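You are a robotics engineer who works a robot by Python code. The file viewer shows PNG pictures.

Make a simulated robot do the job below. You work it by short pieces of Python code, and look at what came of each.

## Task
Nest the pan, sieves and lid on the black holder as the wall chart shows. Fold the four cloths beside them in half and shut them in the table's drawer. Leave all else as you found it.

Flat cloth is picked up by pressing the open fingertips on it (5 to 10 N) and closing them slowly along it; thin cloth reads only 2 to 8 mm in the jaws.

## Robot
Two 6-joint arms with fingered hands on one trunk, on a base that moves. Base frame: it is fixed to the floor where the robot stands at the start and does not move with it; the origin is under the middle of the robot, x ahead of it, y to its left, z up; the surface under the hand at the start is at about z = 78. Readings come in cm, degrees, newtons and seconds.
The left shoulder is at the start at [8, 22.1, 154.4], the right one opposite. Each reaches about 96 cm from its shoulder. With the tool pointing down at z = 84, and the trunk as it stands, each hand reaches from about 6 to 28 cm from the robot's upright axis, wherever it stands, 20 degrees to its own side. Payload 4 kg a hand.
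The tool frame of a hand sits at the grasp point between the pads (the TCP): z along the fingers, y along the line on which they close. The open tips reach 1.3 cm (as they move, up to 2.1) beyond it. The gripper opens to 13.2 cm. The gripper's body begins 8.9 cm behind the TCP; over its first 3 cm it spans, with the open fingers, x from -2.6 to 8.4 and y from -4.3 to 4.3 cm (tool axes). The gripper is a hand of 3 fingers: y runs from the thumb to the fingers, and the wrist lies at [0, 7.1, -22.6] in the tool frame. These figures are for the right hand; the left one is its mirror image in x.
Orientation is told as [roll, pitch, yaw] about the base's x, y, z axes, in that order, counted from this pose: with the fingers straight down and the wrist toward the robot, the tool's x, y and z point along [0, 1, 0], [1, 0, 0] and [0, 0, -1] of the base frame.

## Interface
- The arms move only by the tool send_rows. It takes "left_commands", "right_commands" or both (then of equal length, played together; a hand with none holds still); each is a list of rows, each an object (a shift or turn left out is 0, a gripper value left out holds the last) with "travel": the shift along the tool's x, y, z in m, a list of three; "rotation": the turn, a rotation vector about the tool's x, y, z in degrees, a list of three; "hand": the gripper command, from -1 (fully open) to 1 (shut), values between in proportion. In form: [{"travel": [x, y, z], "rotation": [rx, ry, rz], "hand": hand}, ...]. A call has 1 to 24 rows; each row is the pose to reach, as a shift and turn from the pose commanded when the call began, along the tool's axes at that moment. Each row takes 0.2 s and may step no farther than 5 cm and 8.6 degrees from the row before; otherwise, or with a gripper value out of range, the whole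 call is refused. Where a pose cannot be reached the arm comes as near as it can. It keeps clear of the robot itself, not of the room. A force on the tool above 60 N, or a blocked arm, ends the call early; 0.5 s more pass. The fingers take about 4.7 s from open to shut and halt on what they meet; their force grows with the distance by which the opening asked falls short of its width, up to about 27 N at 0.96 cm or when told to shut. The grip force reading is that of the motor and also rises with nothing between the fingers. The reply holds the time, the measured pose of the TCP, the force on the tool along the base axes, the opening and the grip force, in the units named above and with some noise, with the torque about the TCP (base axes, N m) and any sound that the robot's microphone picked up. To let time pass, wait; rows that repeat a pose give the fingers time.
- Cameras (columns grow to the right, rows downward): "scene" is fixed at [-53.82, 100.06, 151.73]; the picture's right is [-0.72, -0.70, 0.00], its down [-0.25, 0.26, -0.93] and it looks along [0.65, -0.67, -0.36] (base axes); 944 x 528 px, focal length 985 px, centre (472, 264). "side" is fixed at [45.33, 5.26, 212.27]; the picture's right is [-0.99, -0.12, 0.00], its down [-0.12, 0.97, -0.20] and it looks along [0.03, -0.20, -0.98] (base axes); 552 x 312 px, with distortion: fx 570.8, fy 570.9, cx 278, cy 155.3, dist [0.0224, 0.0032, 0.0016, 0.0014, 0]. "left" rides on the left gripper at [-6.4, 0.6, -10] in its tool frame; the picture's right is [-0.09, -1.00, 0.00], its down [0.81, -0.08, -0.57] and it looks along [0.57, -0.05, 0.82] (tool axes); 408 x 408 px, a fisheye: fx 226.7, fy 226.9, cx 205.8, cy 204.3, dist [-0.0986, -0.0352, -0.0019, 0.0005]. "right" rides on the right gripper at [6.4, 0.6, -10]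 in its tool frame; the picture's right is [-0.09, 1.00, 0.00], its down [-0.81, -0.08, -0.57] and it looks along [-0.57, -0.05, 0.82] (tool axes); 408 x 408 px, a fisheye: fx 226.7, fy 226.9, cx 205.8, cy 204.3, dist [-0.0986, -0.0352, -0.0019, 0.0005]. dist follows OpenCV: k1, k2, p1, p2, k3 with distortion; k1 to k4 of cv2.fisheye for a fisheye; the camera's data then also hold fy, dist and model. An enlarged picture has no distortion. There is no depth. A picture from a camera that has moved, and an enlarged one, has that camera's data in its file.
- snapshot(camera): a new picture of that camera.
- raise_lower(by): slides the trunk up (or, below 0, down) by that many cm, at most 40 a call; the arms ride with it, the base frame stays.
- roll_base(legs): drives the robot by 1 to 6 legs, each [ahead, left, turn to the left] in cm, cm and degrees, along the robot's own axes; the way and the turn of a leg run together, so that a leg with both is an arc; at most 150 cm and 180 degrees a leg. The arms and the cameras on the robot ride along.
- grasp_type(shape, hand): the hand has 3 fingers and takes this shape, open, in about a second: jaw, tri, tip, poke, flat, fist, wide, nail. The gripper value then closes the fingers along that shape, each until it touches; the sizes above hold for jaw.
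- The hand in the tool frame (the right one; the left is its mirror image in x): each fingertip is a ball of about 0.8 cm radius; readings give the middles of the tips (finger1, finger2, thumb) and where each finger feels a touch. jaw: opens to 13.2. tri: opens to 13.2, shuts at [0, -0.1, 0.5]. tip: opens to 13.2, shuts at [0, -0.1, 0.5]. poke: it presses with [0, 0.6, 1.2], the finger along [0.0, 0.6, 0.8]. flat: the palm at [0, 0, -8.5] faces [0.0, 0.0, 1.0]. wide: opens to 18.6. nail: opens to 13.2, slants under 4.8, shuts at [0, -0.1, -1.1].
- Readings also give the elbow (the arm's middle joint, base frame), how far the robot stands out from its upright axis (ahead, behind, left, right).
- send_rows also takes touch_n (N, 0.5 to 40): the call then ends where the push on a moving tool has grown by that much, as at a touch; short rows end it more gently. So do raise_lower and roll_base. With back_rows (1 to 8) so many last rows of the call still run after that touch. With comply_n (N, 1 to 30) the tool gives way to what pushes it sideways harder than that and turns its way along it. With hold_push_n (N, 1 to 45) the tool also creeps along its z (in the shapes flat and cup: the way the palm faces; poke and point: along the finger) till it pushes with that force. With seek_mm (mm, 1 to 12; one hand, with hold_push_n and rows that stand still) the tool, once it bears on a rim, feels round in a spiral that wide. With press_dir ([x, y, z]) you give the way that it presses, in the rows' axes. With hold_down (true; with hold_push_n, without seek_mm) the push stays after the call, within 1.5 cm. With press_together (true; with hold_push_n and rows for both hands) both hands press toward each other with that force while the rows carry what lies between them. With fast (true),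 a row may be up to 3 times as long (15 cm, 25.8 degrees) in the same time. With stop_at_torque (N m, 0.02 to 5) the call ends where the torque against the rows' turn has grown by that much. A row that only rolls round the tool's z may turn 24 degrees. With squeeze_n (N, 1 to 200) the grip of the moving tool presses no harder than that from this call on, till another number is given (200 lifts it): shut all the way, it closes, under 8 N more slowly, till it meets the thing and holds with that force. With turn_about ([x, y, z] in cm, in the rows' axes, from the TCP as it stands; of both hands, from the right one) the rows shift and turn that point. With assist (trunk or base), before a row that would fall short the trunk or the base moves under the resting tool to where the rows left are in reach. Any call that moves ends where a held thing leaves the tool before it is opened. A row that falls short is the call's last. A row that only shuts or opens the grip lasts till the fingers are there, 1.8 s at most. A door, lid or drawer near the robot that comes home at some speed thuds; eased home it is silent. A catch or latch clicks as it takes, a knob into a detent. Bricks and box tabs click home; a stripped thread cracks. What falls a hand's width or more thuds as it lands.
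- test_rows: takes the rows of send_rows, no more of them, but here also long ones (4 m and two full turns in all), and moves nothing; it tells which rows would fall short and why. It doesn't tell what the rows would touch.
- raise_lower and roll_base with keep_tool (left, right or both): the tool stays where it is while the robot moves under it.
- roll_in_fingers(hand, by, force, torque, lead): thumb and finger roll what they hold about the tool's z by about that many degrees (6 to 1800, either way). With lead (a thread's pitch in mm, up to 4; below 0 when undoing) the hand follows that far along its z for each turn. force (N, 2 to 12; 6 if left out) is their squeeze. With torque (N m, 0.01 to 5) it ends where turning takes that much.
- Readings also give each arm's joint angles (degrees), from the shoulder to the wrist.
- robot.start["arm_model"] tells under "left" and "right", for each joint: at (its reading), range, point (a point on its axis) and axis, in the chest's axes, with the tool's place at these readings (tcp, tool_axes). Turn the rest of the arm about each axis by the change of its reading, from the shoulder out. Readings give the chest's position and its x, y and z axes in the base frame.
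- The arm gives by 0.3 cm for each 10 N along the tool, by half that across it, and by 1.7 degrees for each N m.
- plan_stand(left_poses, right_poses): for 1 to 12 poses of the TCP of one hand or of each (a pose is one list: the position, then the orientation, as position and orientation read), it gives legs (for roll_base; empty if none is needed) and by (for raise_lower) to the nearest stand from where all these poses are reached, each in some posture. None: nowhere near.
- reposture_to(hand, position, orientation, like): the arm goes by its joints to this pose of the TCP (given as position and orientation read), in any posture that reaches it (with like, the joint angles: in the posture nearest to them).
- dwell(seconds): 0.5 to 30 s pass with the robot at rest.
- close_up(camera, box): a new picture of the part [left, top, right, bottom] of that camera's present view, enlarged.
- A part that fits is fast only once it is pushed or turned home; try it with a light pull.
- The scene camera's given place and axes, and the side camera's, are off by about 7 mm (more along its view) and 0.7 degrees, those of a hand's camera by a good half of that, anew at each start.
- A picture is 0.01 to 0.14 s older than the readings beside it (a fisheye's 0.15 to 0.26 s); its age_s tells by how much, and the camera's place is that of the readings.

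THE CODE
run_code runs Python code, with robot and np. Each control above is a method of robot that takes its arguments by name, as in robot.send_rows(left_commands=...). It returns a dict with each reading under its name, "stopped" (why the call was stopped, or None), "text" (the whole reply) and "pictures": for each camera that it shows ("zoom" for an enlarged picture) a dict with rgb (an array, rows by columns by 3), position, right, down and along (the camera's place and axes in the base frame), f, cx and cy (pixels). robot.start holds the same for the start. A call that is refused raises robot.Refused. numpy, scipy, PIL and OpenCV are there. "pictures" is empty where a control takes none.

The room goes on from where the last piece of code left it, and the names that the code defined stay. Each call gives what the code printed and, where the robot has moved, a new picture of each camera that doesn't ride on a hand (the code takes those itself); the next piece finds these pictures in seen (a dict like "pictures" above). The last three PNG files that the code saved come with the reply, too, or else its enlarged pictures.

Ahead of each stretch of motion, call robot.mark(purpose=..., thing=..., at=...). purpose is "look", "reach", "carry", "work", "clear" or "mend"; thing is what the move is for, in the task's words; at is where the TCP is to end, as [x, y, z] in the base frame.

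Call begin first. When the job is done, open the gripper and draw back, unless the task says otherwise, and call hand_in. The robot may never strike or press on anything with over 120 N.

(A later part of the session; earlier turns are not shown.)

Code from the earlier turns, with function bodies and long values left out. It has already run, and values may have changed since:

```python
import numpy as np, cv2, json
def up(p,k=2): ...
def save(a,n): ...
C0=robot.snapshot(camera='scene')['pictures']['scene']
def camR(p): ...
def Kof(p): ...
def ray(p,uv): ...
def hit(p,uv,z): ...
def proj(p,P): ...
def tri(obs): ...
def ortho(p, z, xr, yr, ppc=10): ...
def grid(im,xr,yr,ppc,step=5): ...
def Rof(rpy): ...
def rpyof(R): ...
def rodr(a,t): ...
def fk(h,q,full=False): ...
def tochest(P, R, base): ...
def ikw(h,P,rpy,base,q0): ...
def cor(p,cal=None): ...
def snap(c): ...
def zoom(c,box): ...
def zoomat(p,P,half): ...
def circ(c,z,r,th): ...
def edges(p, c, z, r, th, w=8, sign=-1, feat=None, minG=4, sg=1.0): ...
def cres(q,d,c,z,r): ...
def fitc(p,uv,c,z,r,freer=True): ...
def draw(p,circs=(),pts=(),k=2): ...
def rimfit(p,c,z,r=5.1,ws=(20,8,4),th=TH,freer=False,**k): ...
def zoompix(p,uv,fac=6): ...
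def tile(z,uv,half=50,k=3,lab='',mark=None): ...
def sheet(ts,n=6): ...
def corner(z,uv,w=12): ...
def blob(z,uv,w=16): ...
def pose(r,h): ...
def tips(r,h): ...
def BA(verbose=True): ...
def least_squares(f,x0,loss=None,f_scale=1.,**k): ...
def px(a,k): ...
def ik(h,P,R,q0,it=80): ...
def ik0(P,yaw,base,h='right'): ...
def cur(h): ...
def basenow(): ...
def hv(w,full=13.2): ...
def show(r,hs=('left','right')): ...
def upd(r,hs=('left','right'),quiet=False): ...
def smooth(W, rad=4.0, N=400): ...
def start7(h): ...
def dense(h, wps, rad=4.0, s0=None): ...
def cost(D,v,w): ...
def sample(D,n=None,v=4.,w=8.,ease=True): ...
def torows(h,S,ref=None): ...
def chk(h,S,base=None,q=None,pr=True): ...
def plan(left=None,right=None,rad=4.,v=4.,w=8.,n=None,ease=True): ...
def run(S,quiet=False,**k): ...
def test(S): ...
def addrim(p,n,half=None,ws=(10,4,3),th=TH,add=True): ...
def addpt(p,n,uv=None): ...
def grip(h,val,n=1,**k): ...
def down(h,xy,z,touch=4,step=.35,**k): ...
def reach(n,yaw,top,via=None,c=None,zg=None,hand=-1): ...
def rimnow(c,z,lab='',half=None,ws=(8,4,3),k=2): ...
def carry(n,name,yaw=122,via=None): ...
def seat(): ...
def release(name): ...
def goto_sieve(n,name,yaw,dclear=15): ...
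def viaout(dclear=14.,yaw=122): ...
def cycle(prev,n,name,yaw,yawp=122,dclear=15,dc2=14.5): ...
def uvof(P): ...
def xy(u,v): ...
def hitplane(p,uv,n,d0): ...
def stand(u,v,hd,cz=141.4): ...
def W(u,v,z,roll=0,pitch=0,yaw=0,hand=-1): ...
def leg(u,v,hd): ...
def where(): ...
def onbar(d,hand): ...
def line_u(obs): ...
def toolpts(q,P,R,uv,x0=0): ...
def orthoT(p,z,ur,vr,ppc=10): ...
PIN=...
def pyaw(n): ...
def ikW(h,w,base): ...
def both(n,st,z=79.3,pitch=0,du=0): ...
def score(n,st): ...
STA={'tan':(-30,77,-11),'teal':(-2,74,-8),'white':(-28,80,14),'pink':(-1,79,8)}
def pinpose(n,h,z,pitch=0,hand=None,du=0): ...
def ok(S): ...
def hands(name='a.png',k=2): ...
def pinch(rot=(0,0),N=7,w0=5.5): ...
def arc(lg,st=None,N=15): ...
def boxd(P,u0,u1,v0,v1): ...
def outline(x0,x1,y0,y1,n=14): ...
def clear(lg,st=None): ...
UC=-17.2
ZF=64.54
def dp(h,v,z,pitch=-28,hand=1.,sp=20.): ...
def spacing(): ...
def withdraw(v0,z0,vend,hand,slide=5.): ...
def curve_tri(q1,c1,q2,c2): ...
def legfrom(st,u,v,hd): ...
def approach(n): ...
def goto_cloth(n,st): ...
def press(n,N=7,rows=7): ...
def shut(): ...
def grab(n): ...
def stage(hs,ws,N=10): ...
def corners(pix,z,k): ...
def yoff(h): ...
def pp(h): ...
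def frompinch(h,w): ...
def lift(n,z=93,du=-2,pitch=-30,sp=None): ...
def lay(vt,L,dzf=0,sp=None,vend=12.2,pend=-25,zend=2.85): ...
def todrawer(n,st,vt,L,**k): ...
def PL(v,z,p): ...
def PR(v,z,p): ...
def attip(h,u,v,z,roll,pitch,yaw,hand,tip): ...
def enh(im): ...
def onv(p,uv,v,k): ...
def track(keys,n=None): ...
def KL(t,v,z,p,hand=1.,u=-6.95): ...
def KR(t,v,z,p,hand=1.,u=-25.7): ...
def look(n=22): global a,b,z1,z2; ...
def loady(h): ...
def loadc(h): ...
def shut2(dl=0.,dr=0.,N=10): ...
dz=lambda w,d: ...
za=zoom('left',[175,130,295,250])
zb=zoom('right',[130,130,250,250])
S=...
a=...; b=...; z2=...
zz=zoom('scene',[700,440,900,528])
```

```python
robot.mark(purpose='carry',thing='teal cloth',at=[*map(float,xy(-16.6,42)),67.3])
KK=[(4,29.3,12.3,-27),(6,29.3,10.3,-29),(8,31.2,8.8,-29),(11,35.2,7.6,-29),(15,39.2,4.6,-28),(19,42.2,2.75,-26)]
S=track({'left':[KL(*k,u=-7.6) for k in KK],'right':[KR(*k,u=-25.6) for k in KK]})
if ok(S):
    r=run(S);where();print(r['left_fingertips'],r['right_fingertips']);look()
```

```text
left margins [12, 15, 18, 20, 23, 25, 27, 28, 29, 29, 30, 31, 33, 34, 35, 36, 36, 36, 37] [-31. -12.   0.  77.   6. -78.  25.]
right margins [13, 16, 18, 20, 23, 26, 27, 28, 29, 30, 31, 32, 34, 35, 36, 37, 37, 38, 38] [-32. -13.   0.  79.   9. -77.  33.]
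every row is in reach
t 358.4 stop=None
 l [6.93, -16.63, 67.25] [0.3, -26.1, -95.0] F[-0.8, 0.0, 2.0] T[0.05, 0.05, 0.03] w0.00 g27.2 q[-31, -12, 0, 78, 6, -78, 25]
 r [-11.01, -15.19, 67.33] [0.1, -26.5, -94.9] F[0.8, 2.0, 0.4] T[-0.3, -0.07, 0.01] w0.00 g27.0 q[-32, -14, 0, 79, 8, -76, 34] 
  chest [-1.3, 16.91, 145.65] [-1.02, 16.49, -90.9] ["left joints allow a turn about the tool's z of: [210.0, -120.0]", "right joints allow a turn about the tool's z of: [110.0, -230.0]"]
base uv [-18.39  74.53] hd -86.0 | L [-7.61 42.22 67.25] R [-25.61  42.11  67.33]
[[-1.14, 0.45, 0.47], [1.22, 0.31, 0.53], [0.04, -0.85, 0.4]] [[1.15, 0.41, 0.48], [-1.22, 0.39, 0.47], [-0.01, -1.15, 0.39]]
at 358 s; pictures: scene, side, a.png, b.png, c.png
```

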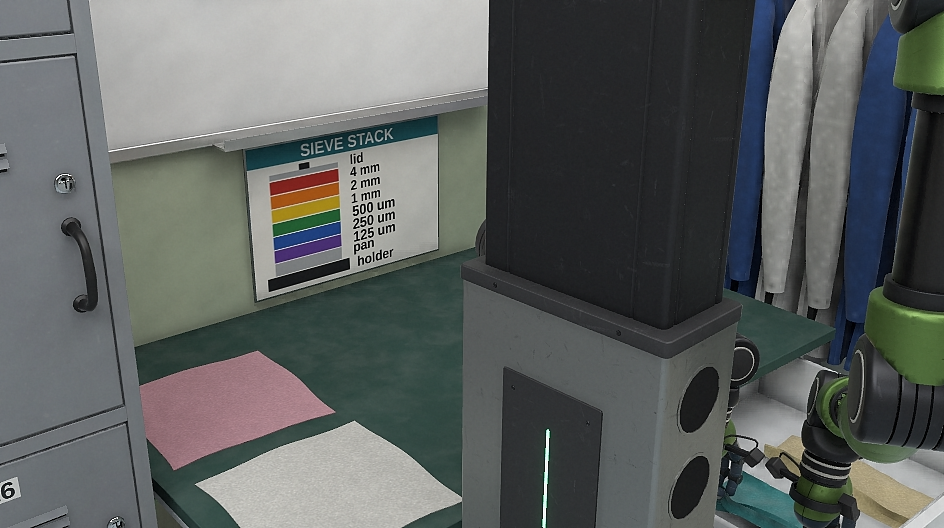

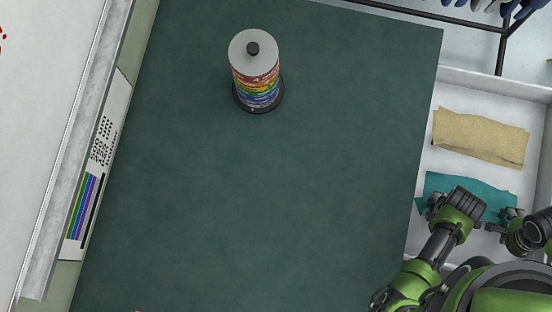

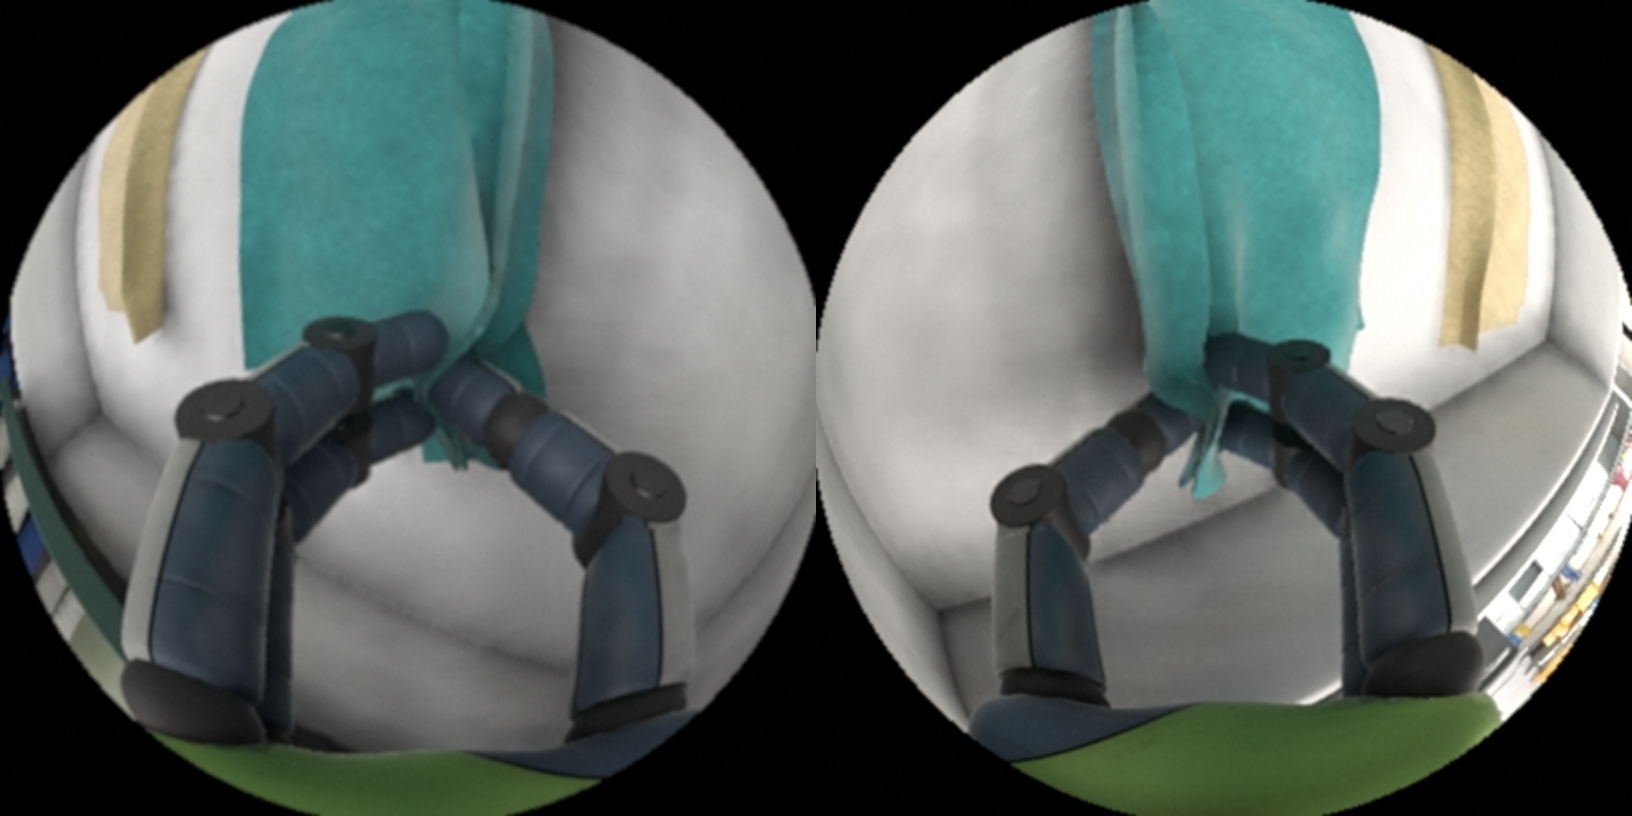

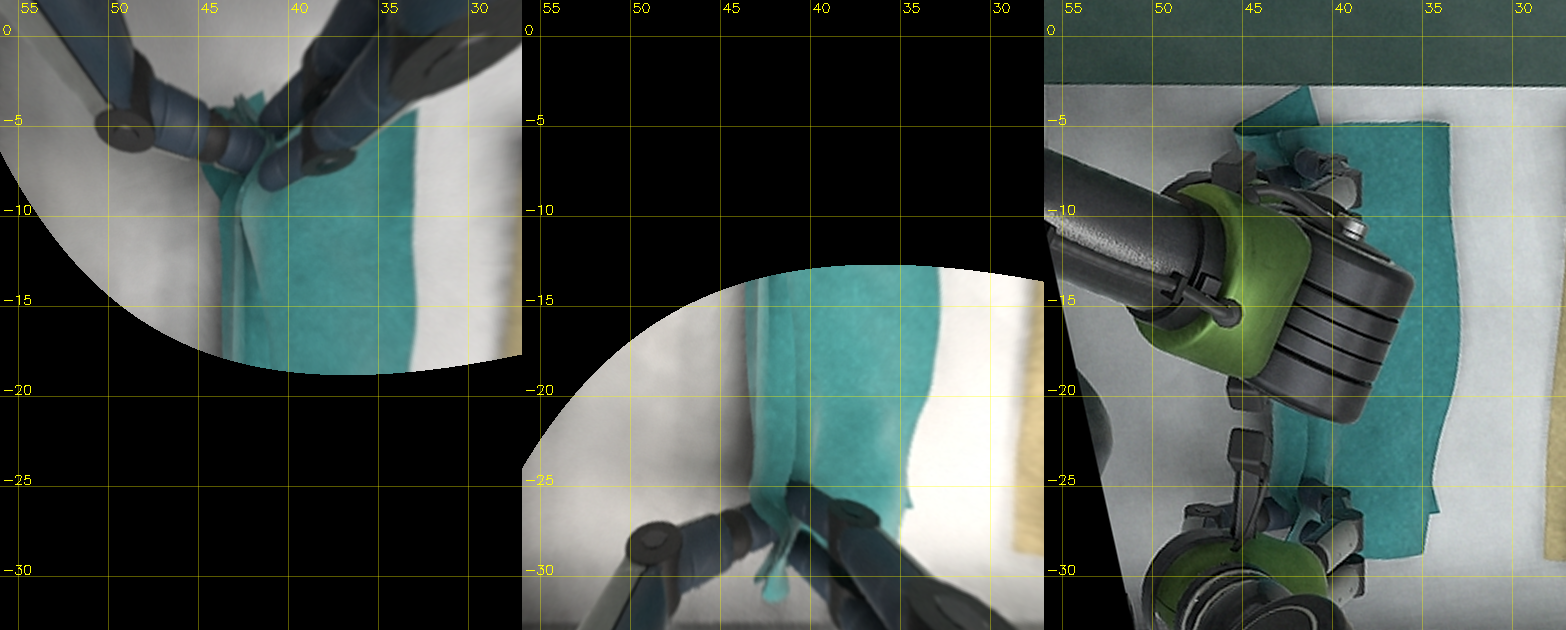

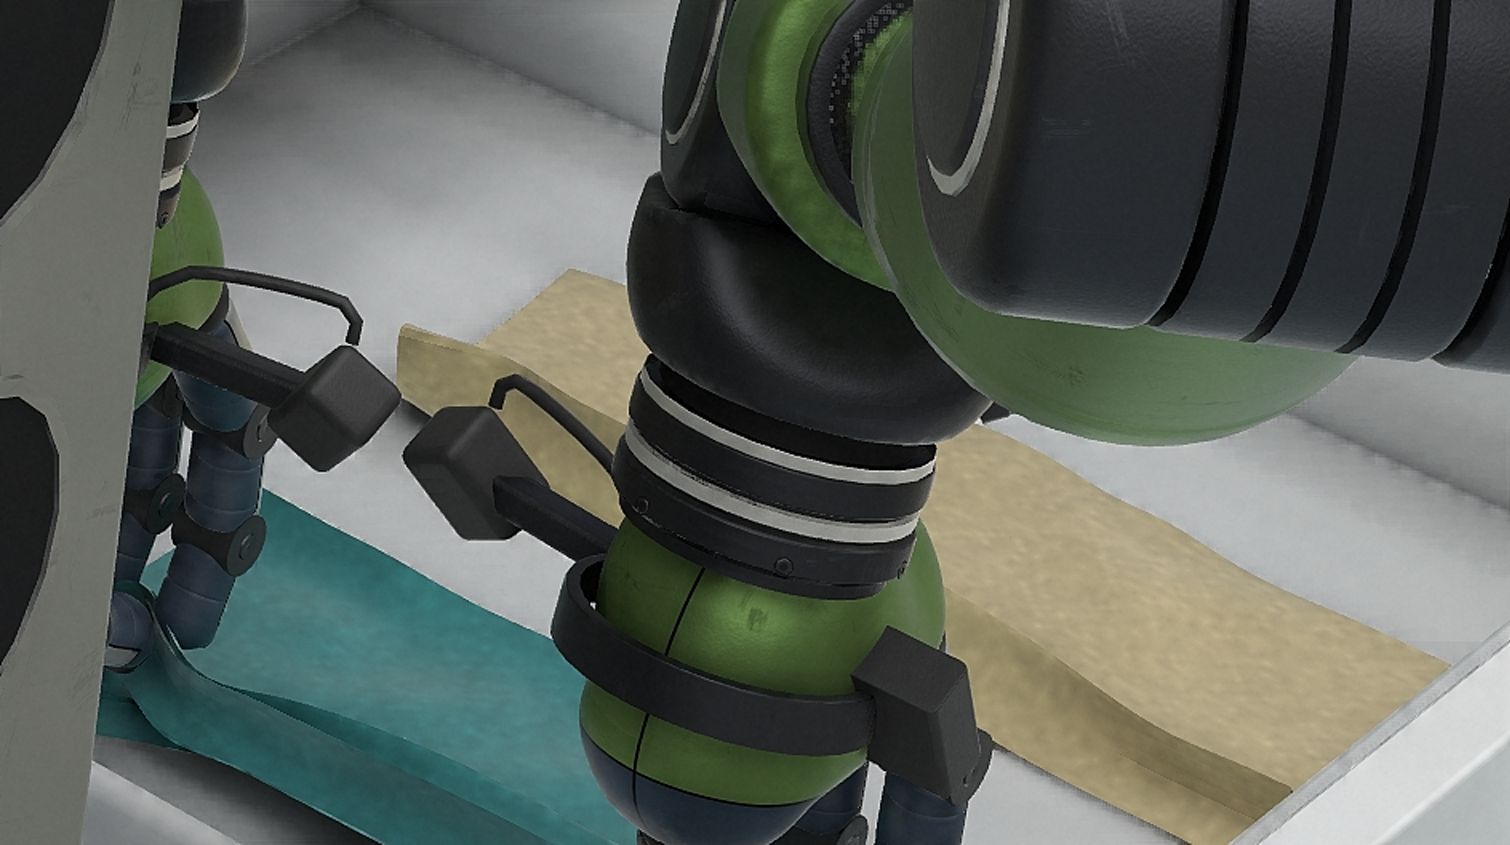

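```python
robot.mark(purpose='mend',thing='teal cloth',at=[*map(float,xy(-16.6,37.6)),67.2])
KK=[(3,44.5,7.3,-20),(6,48,11.2,-11),(8,49.3,10.9,-8),(10,48.3,9.4,-5),(12,46.2,8.5,-2.5),(15,42.8,7.1,1),(19,39.6,4.4,4.5),(22,37.6,2.7,6)]
S=track({'left':[KL(*k,u=-7.7) for k in KK],'right':[KR(*k,u=-25.7) for k in KK]})
if ok(S):
    r=run(S);where();print(r['left_fingertips'],r['right_fingertips']);look()
```

```text
left margins [32, 27, 23, 17, 12, 9, 7, 7, 6, 6, 5, 4, 4, 4, 4, 5, 6, 7, 9, 11, 13, 16] [-20.  20.   0.  35.  12. -99.  13.]
right margins [34, 29, 25, 20, 14, 11, 10, 10, 9, 8, 8, 7, 6, 5, 5, 6, 6, 8, 9, 10, 12, 14] [ -17.   15.    0.   43.   15. -101.   18.]
every row is in reach
t 363.4 stop=None
 l [6.46, -21.29, 67.21] [-0.2, 6.1, -94.9] F[-2.1, 0.3, 0.0] T[-0.02, -0.12, 0.0] w0.00 g27.0 q[-20, 19, 0, 37, 12, -100, 13]
 r [-11.49, -19.7, 67.19] [-0.2, 6.2, -95.1] F[1.3, 0.4, -0.5] T[-0.08, 0.01, 0.01] w0.00 g26.5 q[-17, 14, 0, 44, 16, -102, 19] 
  chest [-1.3, 16.7, 145.65] [-1.02, 16.49, -90.9] ["left joints allow a turn about the tool's z of: [190.0, -150.0]", "right joints allow a turn about the tool's z of: [150.0, -200.0]"]
base uv [-18.39  74.53] hd -86.0 | L [-7.68 37.54 67.21] R [-25.7   37.57  67.19]
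[[-1.14, 0.33, 0.45], [1.22, 0.31, 0.53], [0.04, -0.85, 0.4]] [[1.15, 0.41, 0.48], [-1.22, 0.39, 0.47], [-0.01, -1.15, 0.39]]
at 364 s; pictures: scene, side, a.png, b.png, c.png
```

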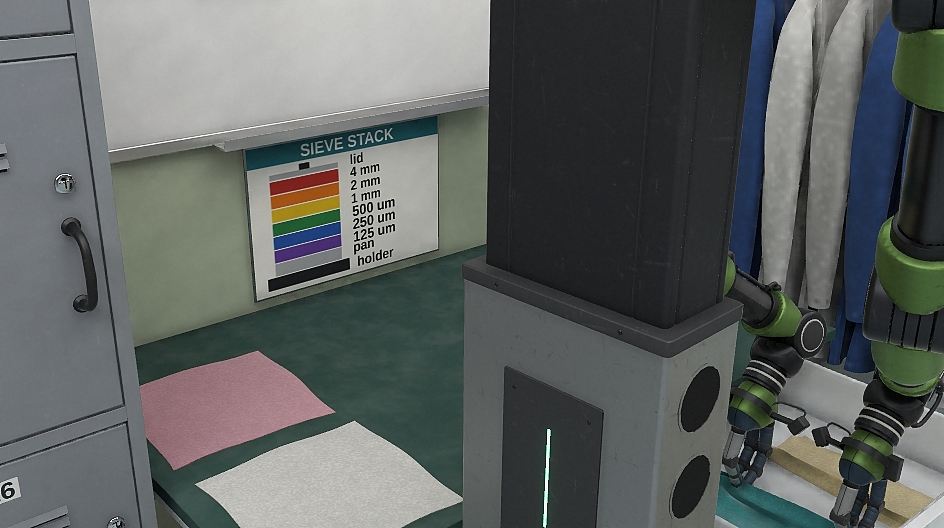

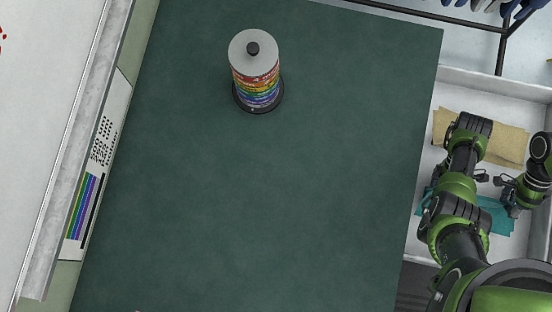

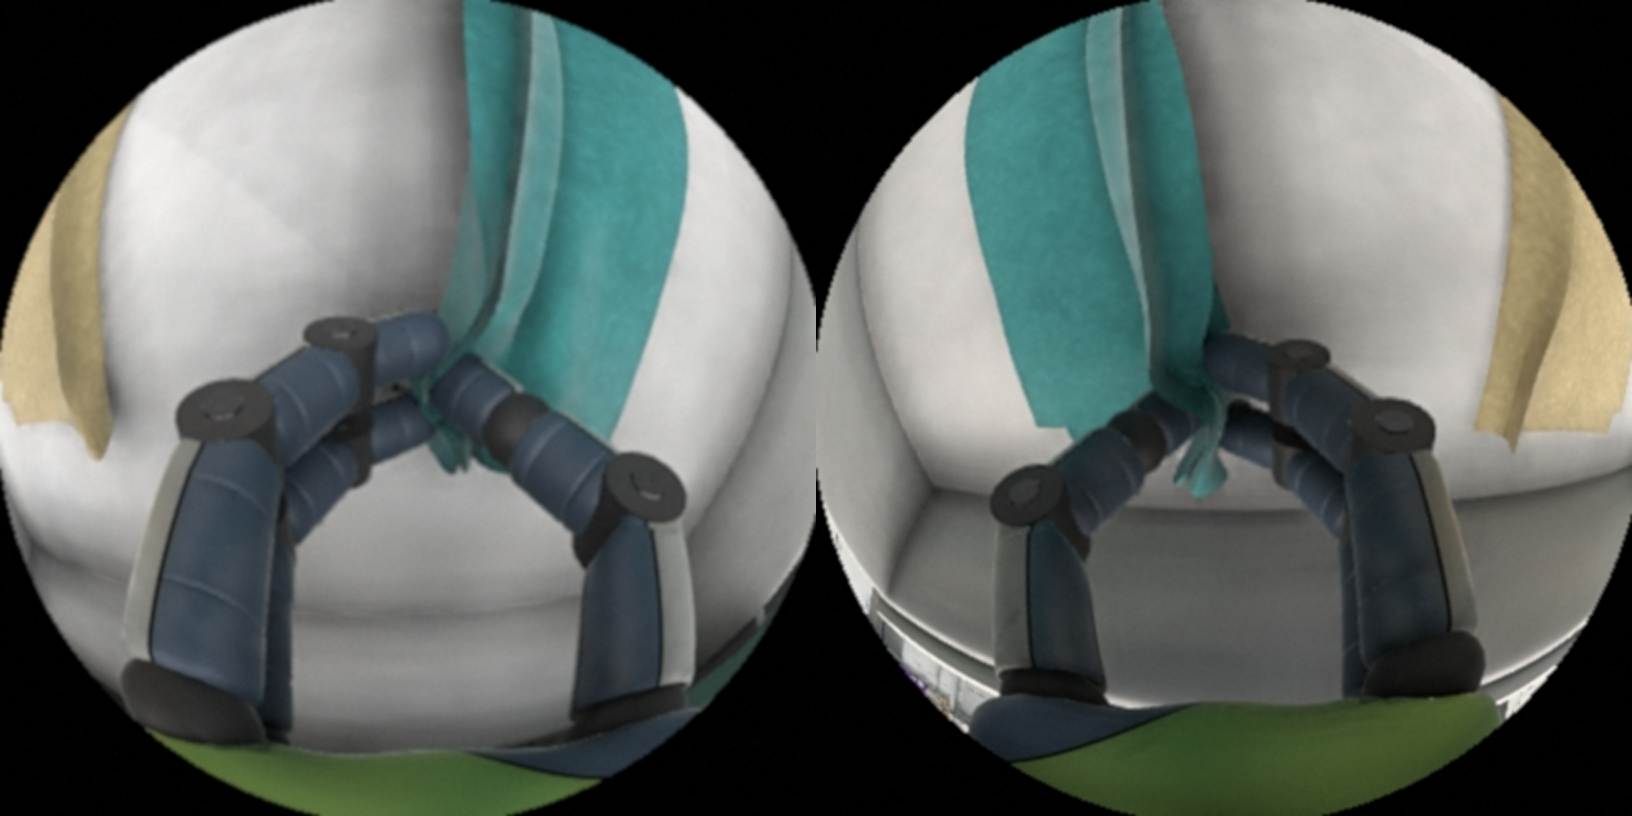

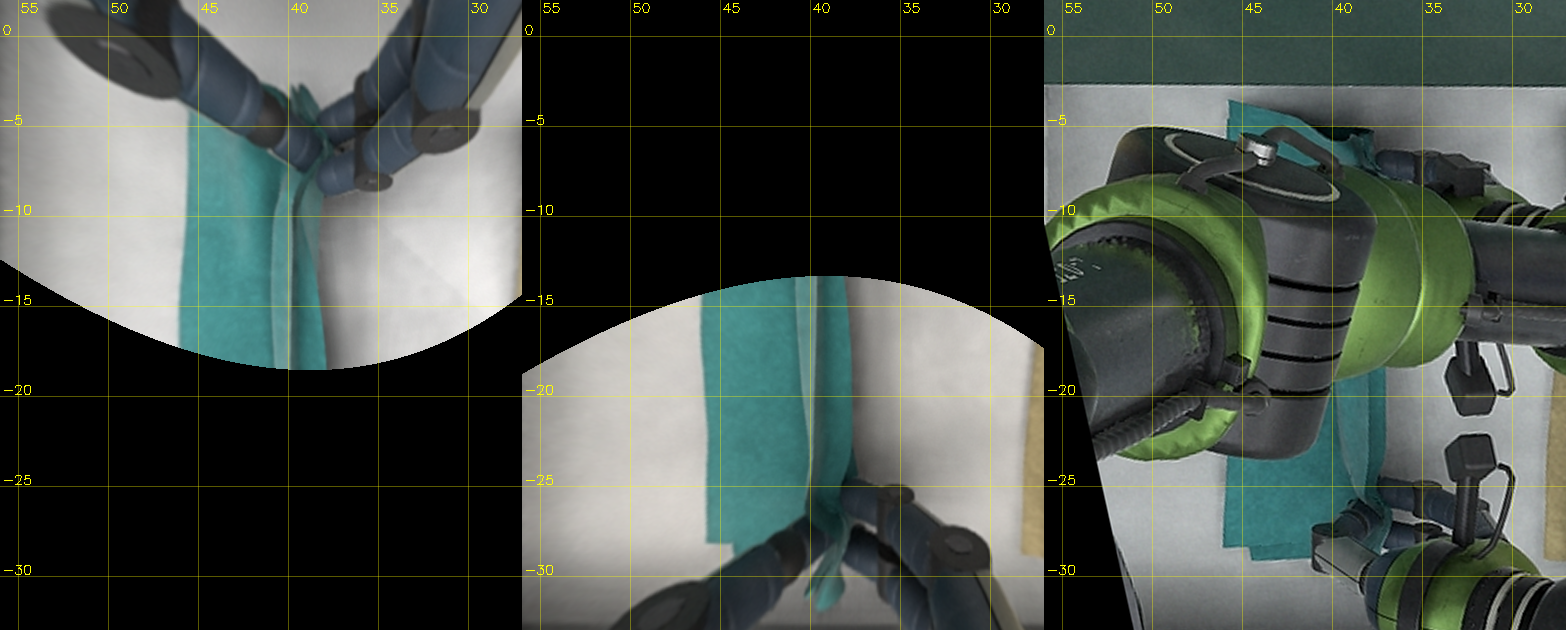

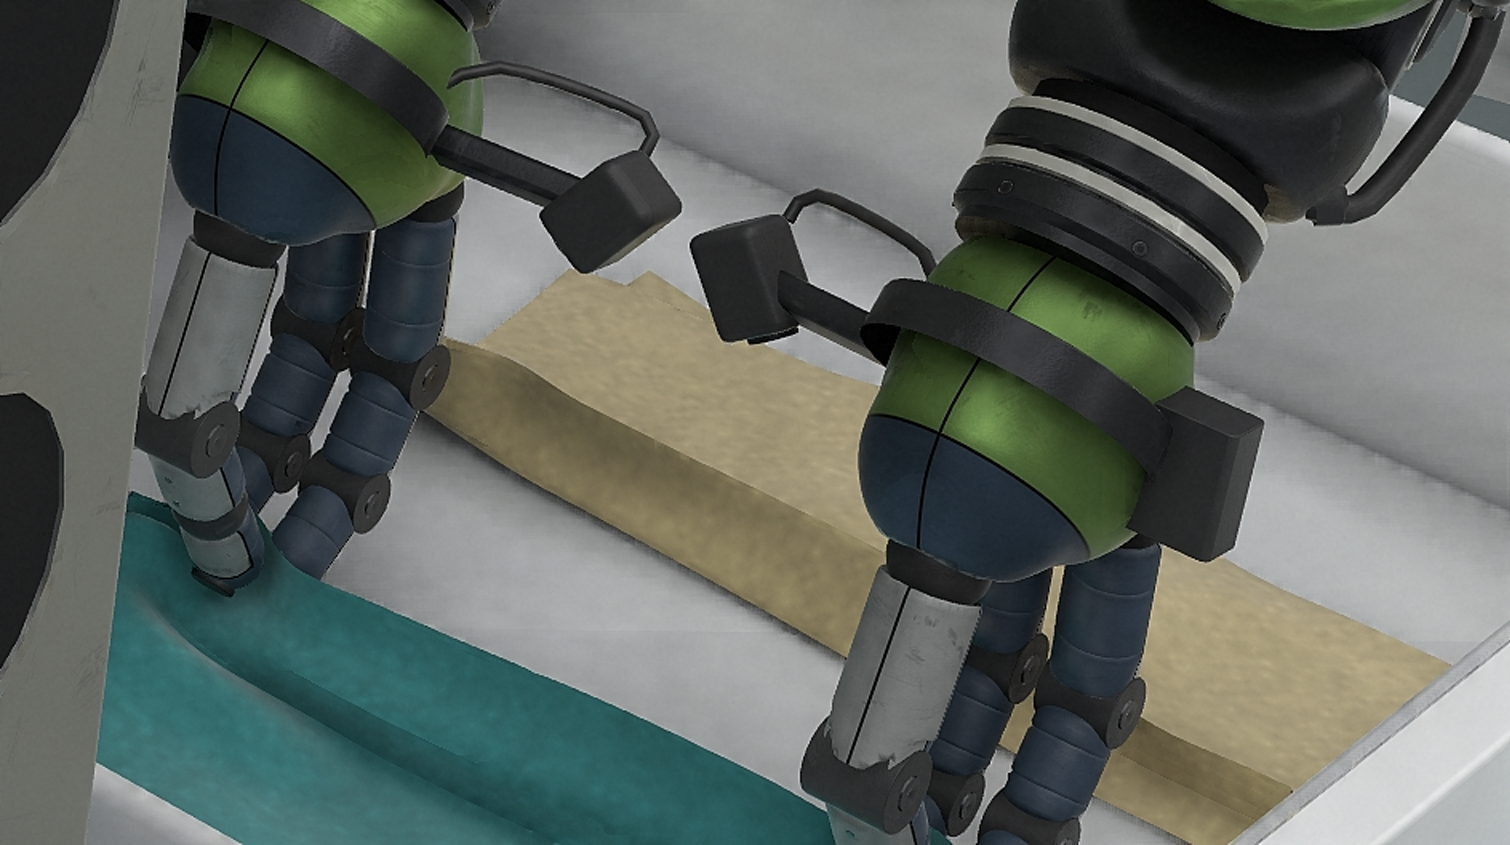

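```python
robot.mark(purpose='clear',thing='teal cloth',at=[*map(float,xy(UC,32)),80.])
KK=[(2,37.5,2.7,5.5,hv(1.6)),(5,37.1,2.7,4,hv(2.9)),(9,33.3,2.95,-1,hv(2.9)),(12,32.6,8,-10,hv(2.9)),(16,32,15.5,-22,hv(5.8))]
S=track({'left':[KL(*k,u=-7.7+(.5 if k[0]==16 else 0)) for k in KK],'right':[KR(*k,u=-25.7-(1.5 if k[0]==16 else 0)) for k in KK]})
if ok(S):
    r=run(S);where();look()
```

```text
left margins [15, 15, 15, 15, 16, 16, 18, 20, 20, 18, 14, 12, 11, 10, 9, 9] [ -22.   -2.    0.   91.    6. -106.   19.]
right margins [14, 14, 14, 14, 14, 15, 16, 17, 18, 17, 14, 12, 11, 10, 10, 9] [ -18.   -6.    0.   95.    7. -106.   23.]
every row is in reach
t 367.4 stop=None
 l [6.49, -26.79, 80.1] [0.0, -21.9, -94.9] F[0.2, 0.7, 0.6] T[-0.09, 0.03, 0.01] w5.73 g0.1 q[-22, -3, 0, 92, 6, -106, 19]
 r [-13.55, -25.05, 80.03] [0.3, -21.8, -95.0] F[-0.1, 2.8, 0.3] T[-0.44, 0.0, 0.0] w5.70 g0.1 q[-18, -6, 0, 95, 7, -106, 23] 
  chest [-1.3, 16.83, 145.65] [-1.02, 16.49, -90.9] ["left joints allow a turn about the tool's z of: [190.0, -140.0]", "right joints allow a turn about the tool's z of: [130.0, -190.0]"]
base uv [-18.39  74.53] hd -86.0 | L [-7.17 32.06 80.1 ] R [-27.29  32.06  80.03]
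at 367 s; pictures: scene, side, a.png, b.png, c.png
```

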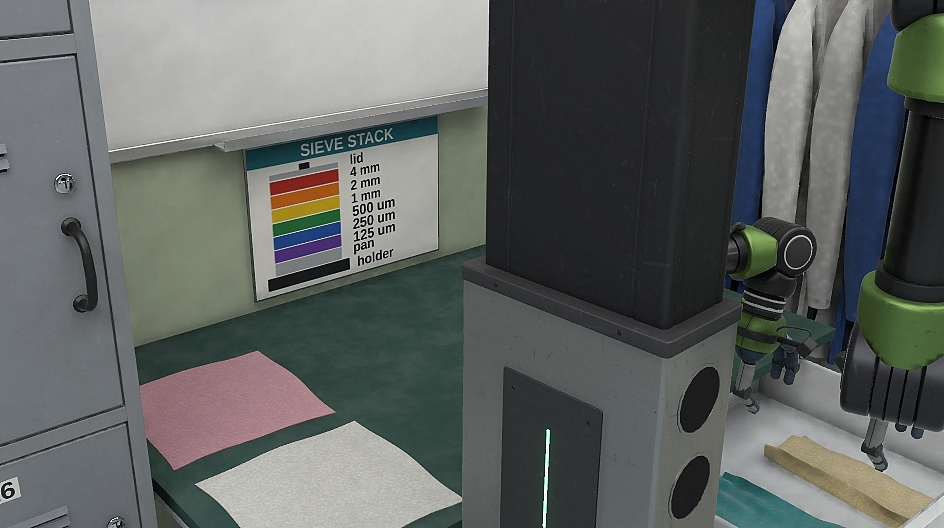

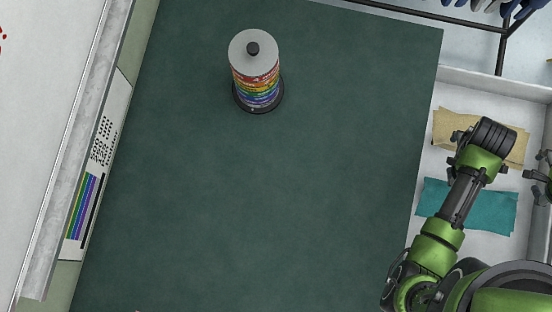

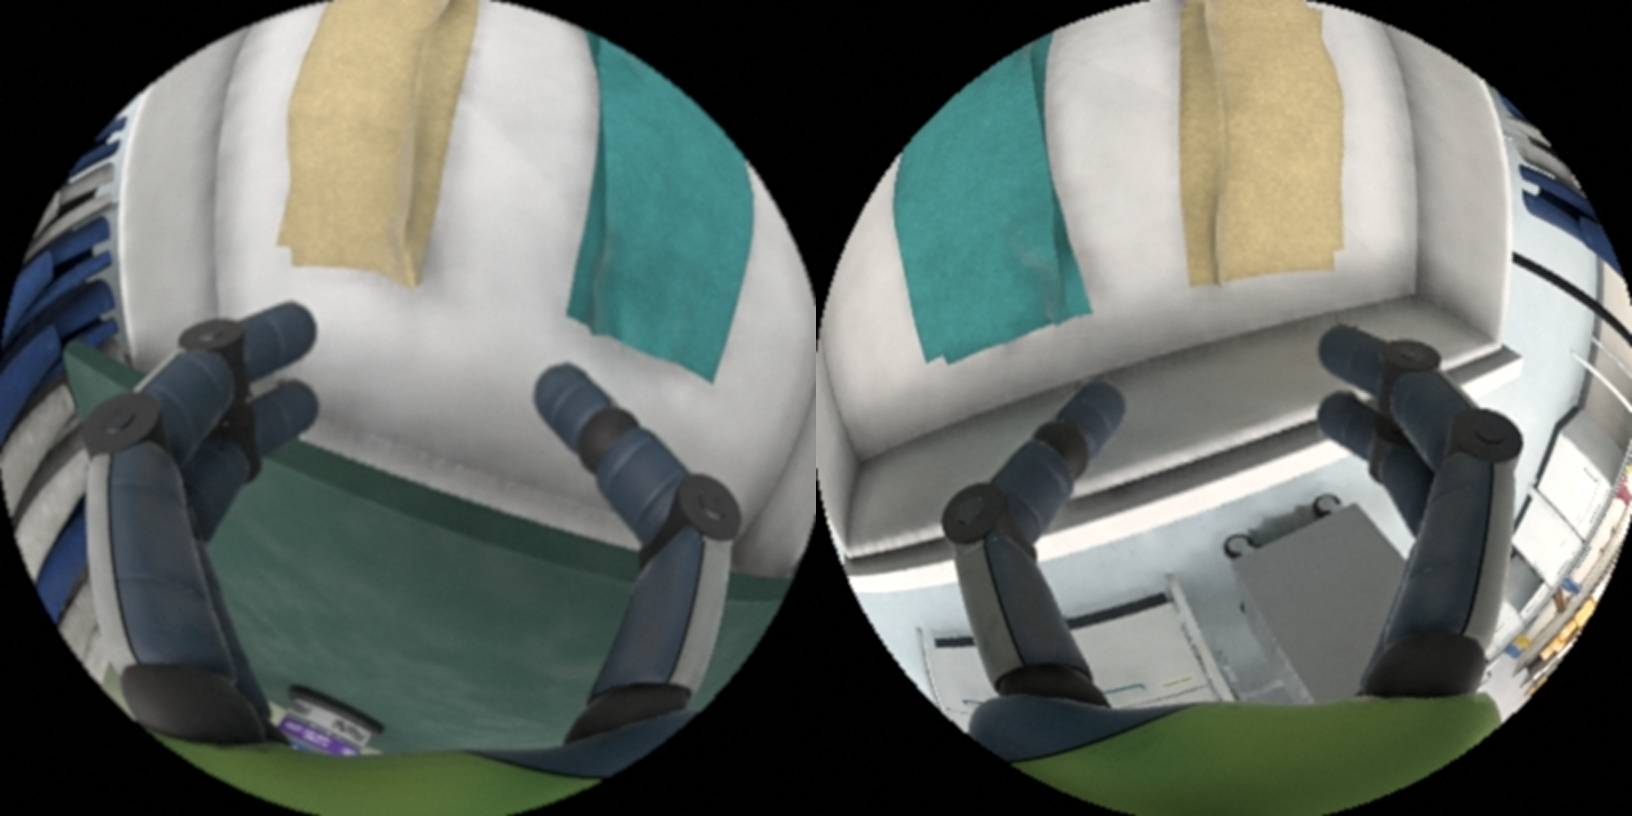

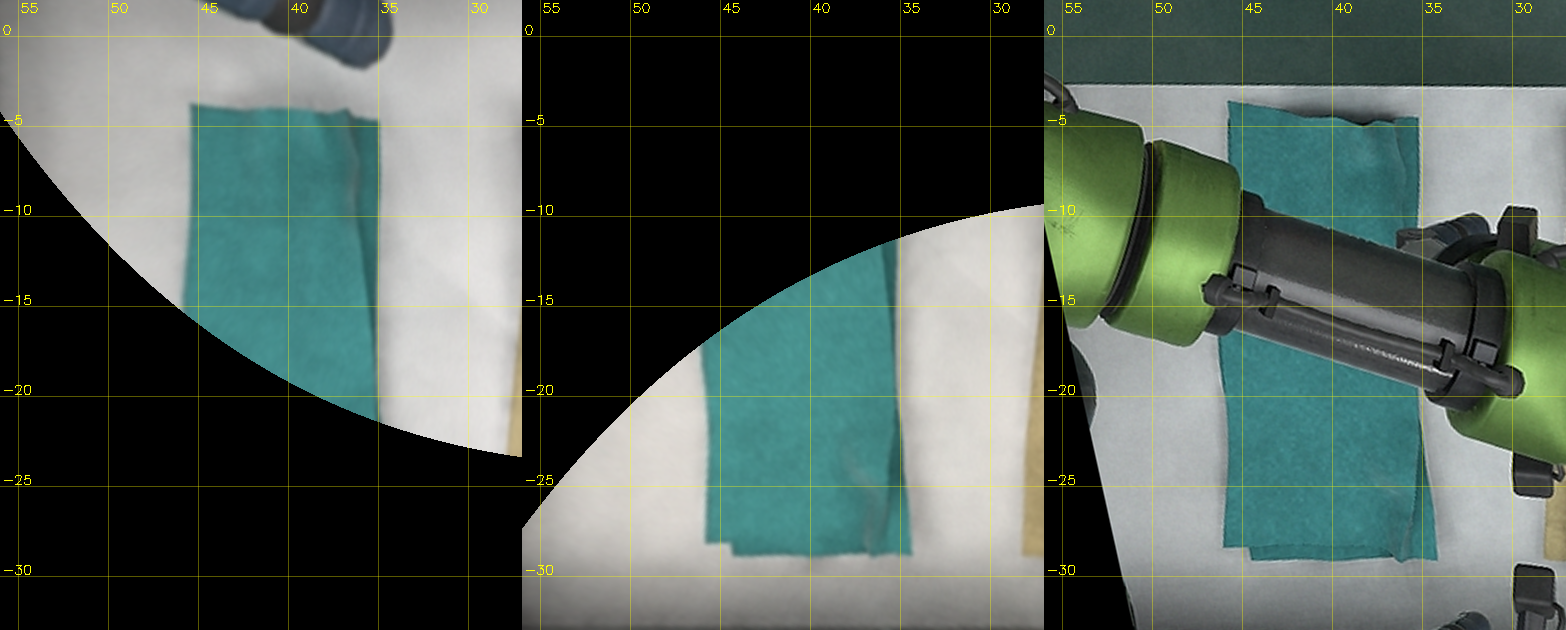

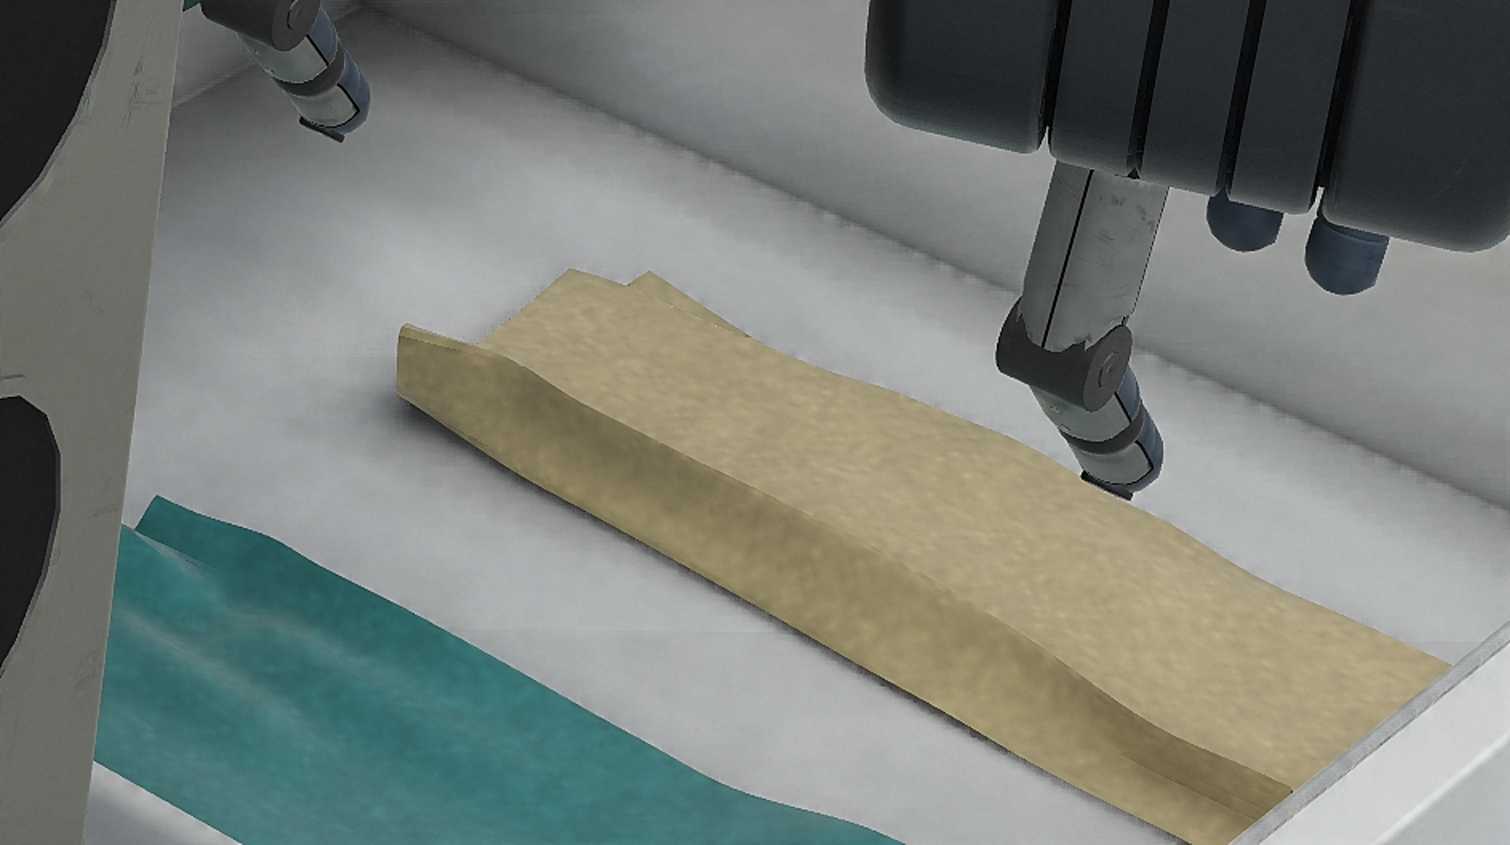

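```python
zs=zoom('side',[408,170,468,225]);save(enh(up(zs,2.5)),'a.png')
za=zoom('left',[275,110,385,220]);save(enh(up(za,2.2)),'b.png')
print(STA,PIN)
```

```text
{'tan': (-30, 77, -11), 'teal': (-2, 74, -8), 'white': (-28, 80, 14), 'pink': (-1, 79, 8)} {'tan': ((15.0, 55.9), (16.3, 75.9)), 'teal': ((45.2, 55.7), (45.1, 75.7)), 'white': ((15.6, 85.5), (15.85, 105.5)), 'pink': ((44.85, 85.35), (45.8, 105.35))}
at 367 s; pictures: a.png, b.png
```

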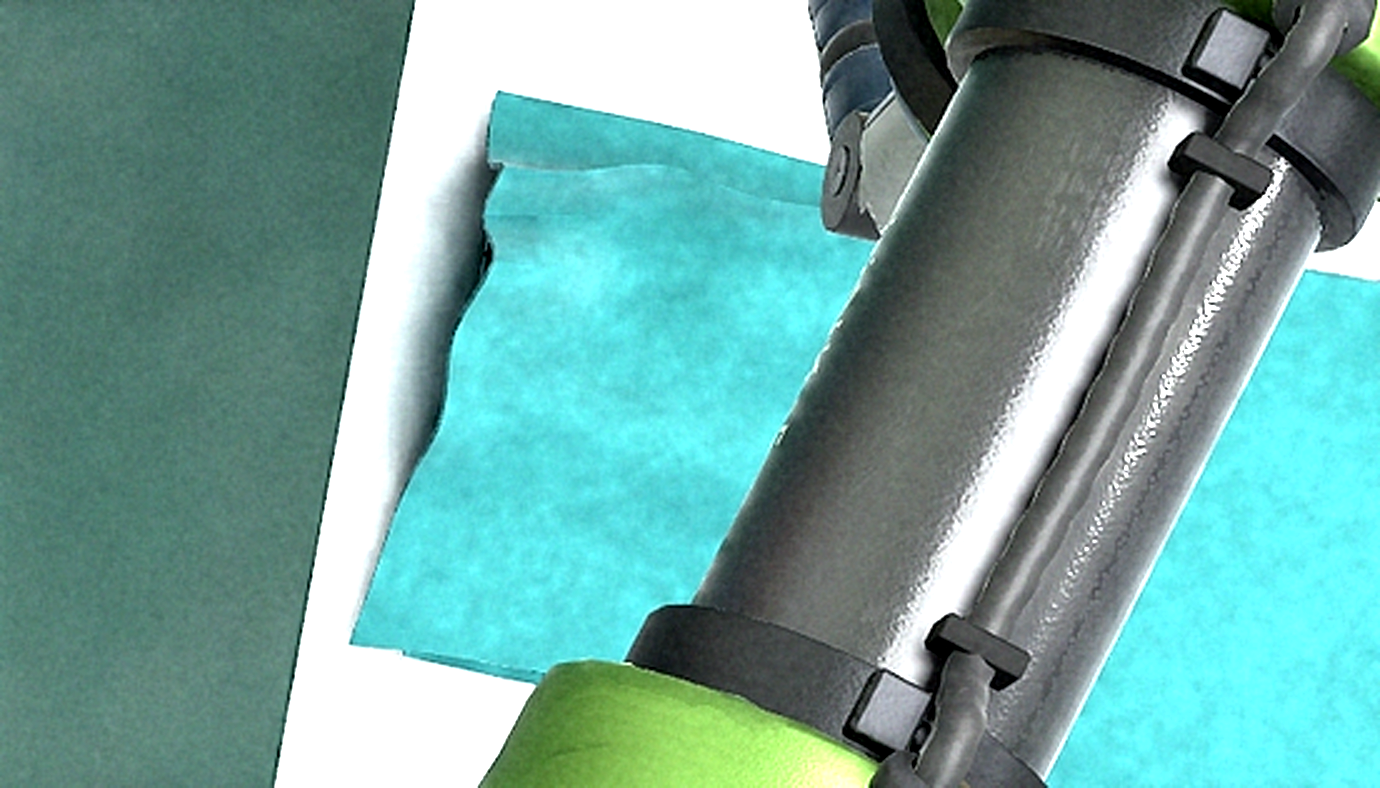

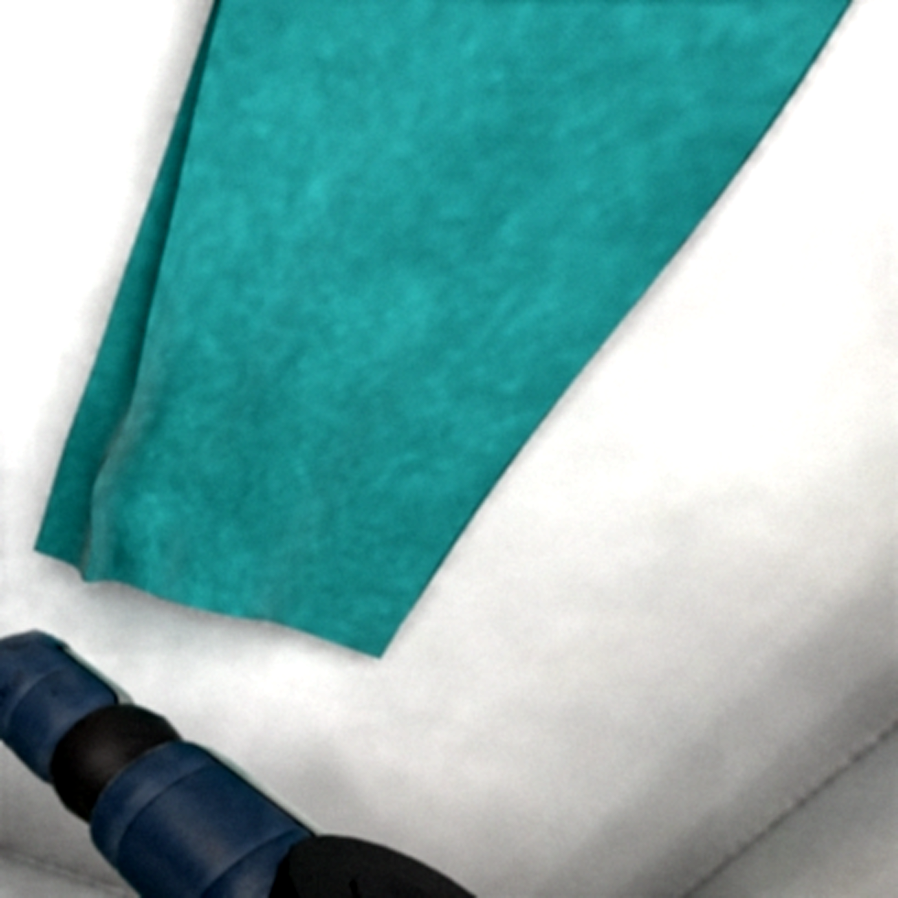

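```python
def margins(st,cz,path,sp=20):
    for h,u in(('left',UC+sp/2),('right',UC-sp/2)):
        o=[]
        for v,z,p in path:
            q,e,m=ikW(h,W(u,v,ZF+z,0,p,-90),stand(*st,cz));o.append((int(q[3]),int(115+q[5])) if e<.1 else 'x')
        print(st,cz,h,o)
path=[(54,22,-22),(54,11,-8),(51,8.5,-2.5),(47.5,7.1,1),(43,2.9,6),(39,3.2,-1)]
for bv in(68,71,74):
    margins((-18.5,bv,-86),152,path)
margins((-18.5,71,-86),150,path)
for n in('white','pink'):
    for cz in(148,150,152):
        CZ=cz;print(n,cz,np.round(score(n,STA[n])))
CZ=152
clear(leg(*STA['white']))
```

```text
(-18.5, 68, -86) 152 left [(117, 26), (91, 25), (80, 20), (70, 17), (40, 24), (44, 27)]
(-18.5, 68, -86) 152 right [(117, 31), (92, 30), (81, 24), (72, 20), (46, 23), (49, 27)]
(-18.5, 71, -86) 152 left [(116, 22), (89, 22), (77, 18), (66, 16), (30, 26), (35, 29)]
(-18.5, 71, -86) 152 right [(116, 26), (90, 26), (79, 21), (69, 18), (39, 24), (43, 28)]
(-18.5, 74, -86) 152 left [(114, 19), (87, 20), (74, 17), (62, 16), 'x', (17, 36)]
(-18.5, 74, -86) 152 right [(115, 22), (88, 23), (77, 19), (66, 17), (29, 27), (34, 30)]
(-18.5, 71, -86) 150 left [(120, 19), (94, 19), (82, 15), (72, 13), (43, 19), (46, 23)]
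(-18.5, 71, -86) 150 right [(120, 24), (95, 23), (84, 18), (75, 14), (49, 19), (52, 22)]
white 148 [ 3. 65. -0. 55.]
white 150 [ 7. 60.  4. 49.]
white 152 [11. 53. 10. 41.]
pink 148 [ 8. 51.  0. 53.]
pink 150 [12. 44.  5. 47.]
pink 152 [18. 35. 11. 38.]
leg [-12.5  -1.4 100. ] clear col-drawer 5.4 col-table 6.3 base-leg 12.6 hand-stack 32.6 hand-locker 22.1
at 367 s; pictures: none, as the robot has not moved
```

```python
def pinpose(n,h,z,pitch=0,hand=None,du=0):
    u,v=PIN[n][0 if h=='right' else 1];return W(u+du,v,z,0,pitch,pyaw(n),hv(5.8) if hand is None else hand)
c=xy(*np.mean(PIN['white'],0));robot.mark(purpose='reach',thing='white cloth',at=[float(c[0]),float(c[1]),79.5])
r=upd(robot.raise_lower(by=6.35));where()
r=goto_cloth('white',STA['white'])
BIAS={h:(np.array(r[h+'_contact_force']),np.array(r[h+'_ft_torque'])) for h in('left','right')}
def tlook(n,z=78.16):
    global a,b,z2
    c=np.mean(PIN[n],0);ur=(c[0]-16,c[0]+16);vr=(c[1]-16,c[1]+16)
    a,b=hands();z2=zoomat(C0,[*xy(*c),80],(150,84))
    save(np.hstack([grid(orthoT(p,z,ur,vr,17),ur,vr,17) for p in(a,b,z2)]),'b.png');save(up(z2,1.6),'c.png')
tlook('white')
```

```text
t 368.6 stop=None
 l [6.47, -26.78, 86.33] [0.1, -21.9, -95.0] F[0.2, 0.4, 0.4] T[-0.06, 0.02, 0.01] w5.73 g0.0 q[-22, -3, 0, 92, 6, -106, 19]
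 r [-13.49, -25.08, 86.3] [0.3, -21.8, -95.0] F[-0.2, 3.1, -0.4] T[-0.51, -0.02, -0.01] w5.70 g0.0 q[-18, -6, 0, 95, 7, -106, 23] 
  chest [-1.3, 16.83, 151.91] [-1.02, 16.49, -90.9] []
base uv [-18.39  74.53] hd -86.0 | L [-7.19 32.07 86.33] R [-27.23  32.04  86.3 ]
t 373.4 stop=None
 l [31.72, 38.32, 86.4] [0.0, -21.9, 4.7] F[-0.4, -0.1, 1.1] T[0.01, -0.02, 0.03] w5.73 g0.0 q[-22, -3, 0, 92, 6, -106, 19]
 r [33.34, 18.36, 86.36] [0.3, -21.8, 4.7] F[-2.1, 0.2, 0.8] T[-0.05, -0.31, -0.03] w5.70 g0.1 q[-18, -6, 0, 95, 7, -106, 23] 
  chest [-9.97, 23.32, 151.89] [-10.54, 23.05, 8.6] []
base uv [-28.44  80.25] hd 13.6 | L [12.34 99.1  86.4 ] R [15.68 79.36 86.36]
left margins [8, 6, 5, 5, 5, 6, 7] [ -12.   22.    0.   46.   -2. -108.   -2.]
right margins [9, 8, 8, 8, 9, 9, 9] [ -19.   15.    0.   57.   22. -106.   33.]
every row is in reach
t 375.3 stop=None
 l [35.74, 44.46, 80.1] [0.0, -0.9, -5.7] F[-0.4, -0.8, 0.5] T[0.11, -0.08, -0.02] w5.73 g0.1 q[-12, 21, 0, 48, -2, -109, -2]
 r [33.72, 24.52, 80.16] [0.0, -0.5, -5.9] F[-0.1, 0.0, -0.8] T[0.03, -0.01, -0.02] w5.70 g0.0 q[-20, 14, 0, 59, 22, -106, 34] 
  chest [-9.92, 23.39, 151.89] [-10.54, 23.05, 8.5] ["left joints allow a turn about the tool's z of: [170.0, -170.0]", "right joints allow a turn about the tool's z of: [130.0, -210.0]"]
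base uv [-28.44  80.25] hd 13.4 | L [ 15.82 105.57  80.1 ] R [15.53 85.53 80.16]
at 375 s; pictures: scene, side, a.png, b.png, c.png
```

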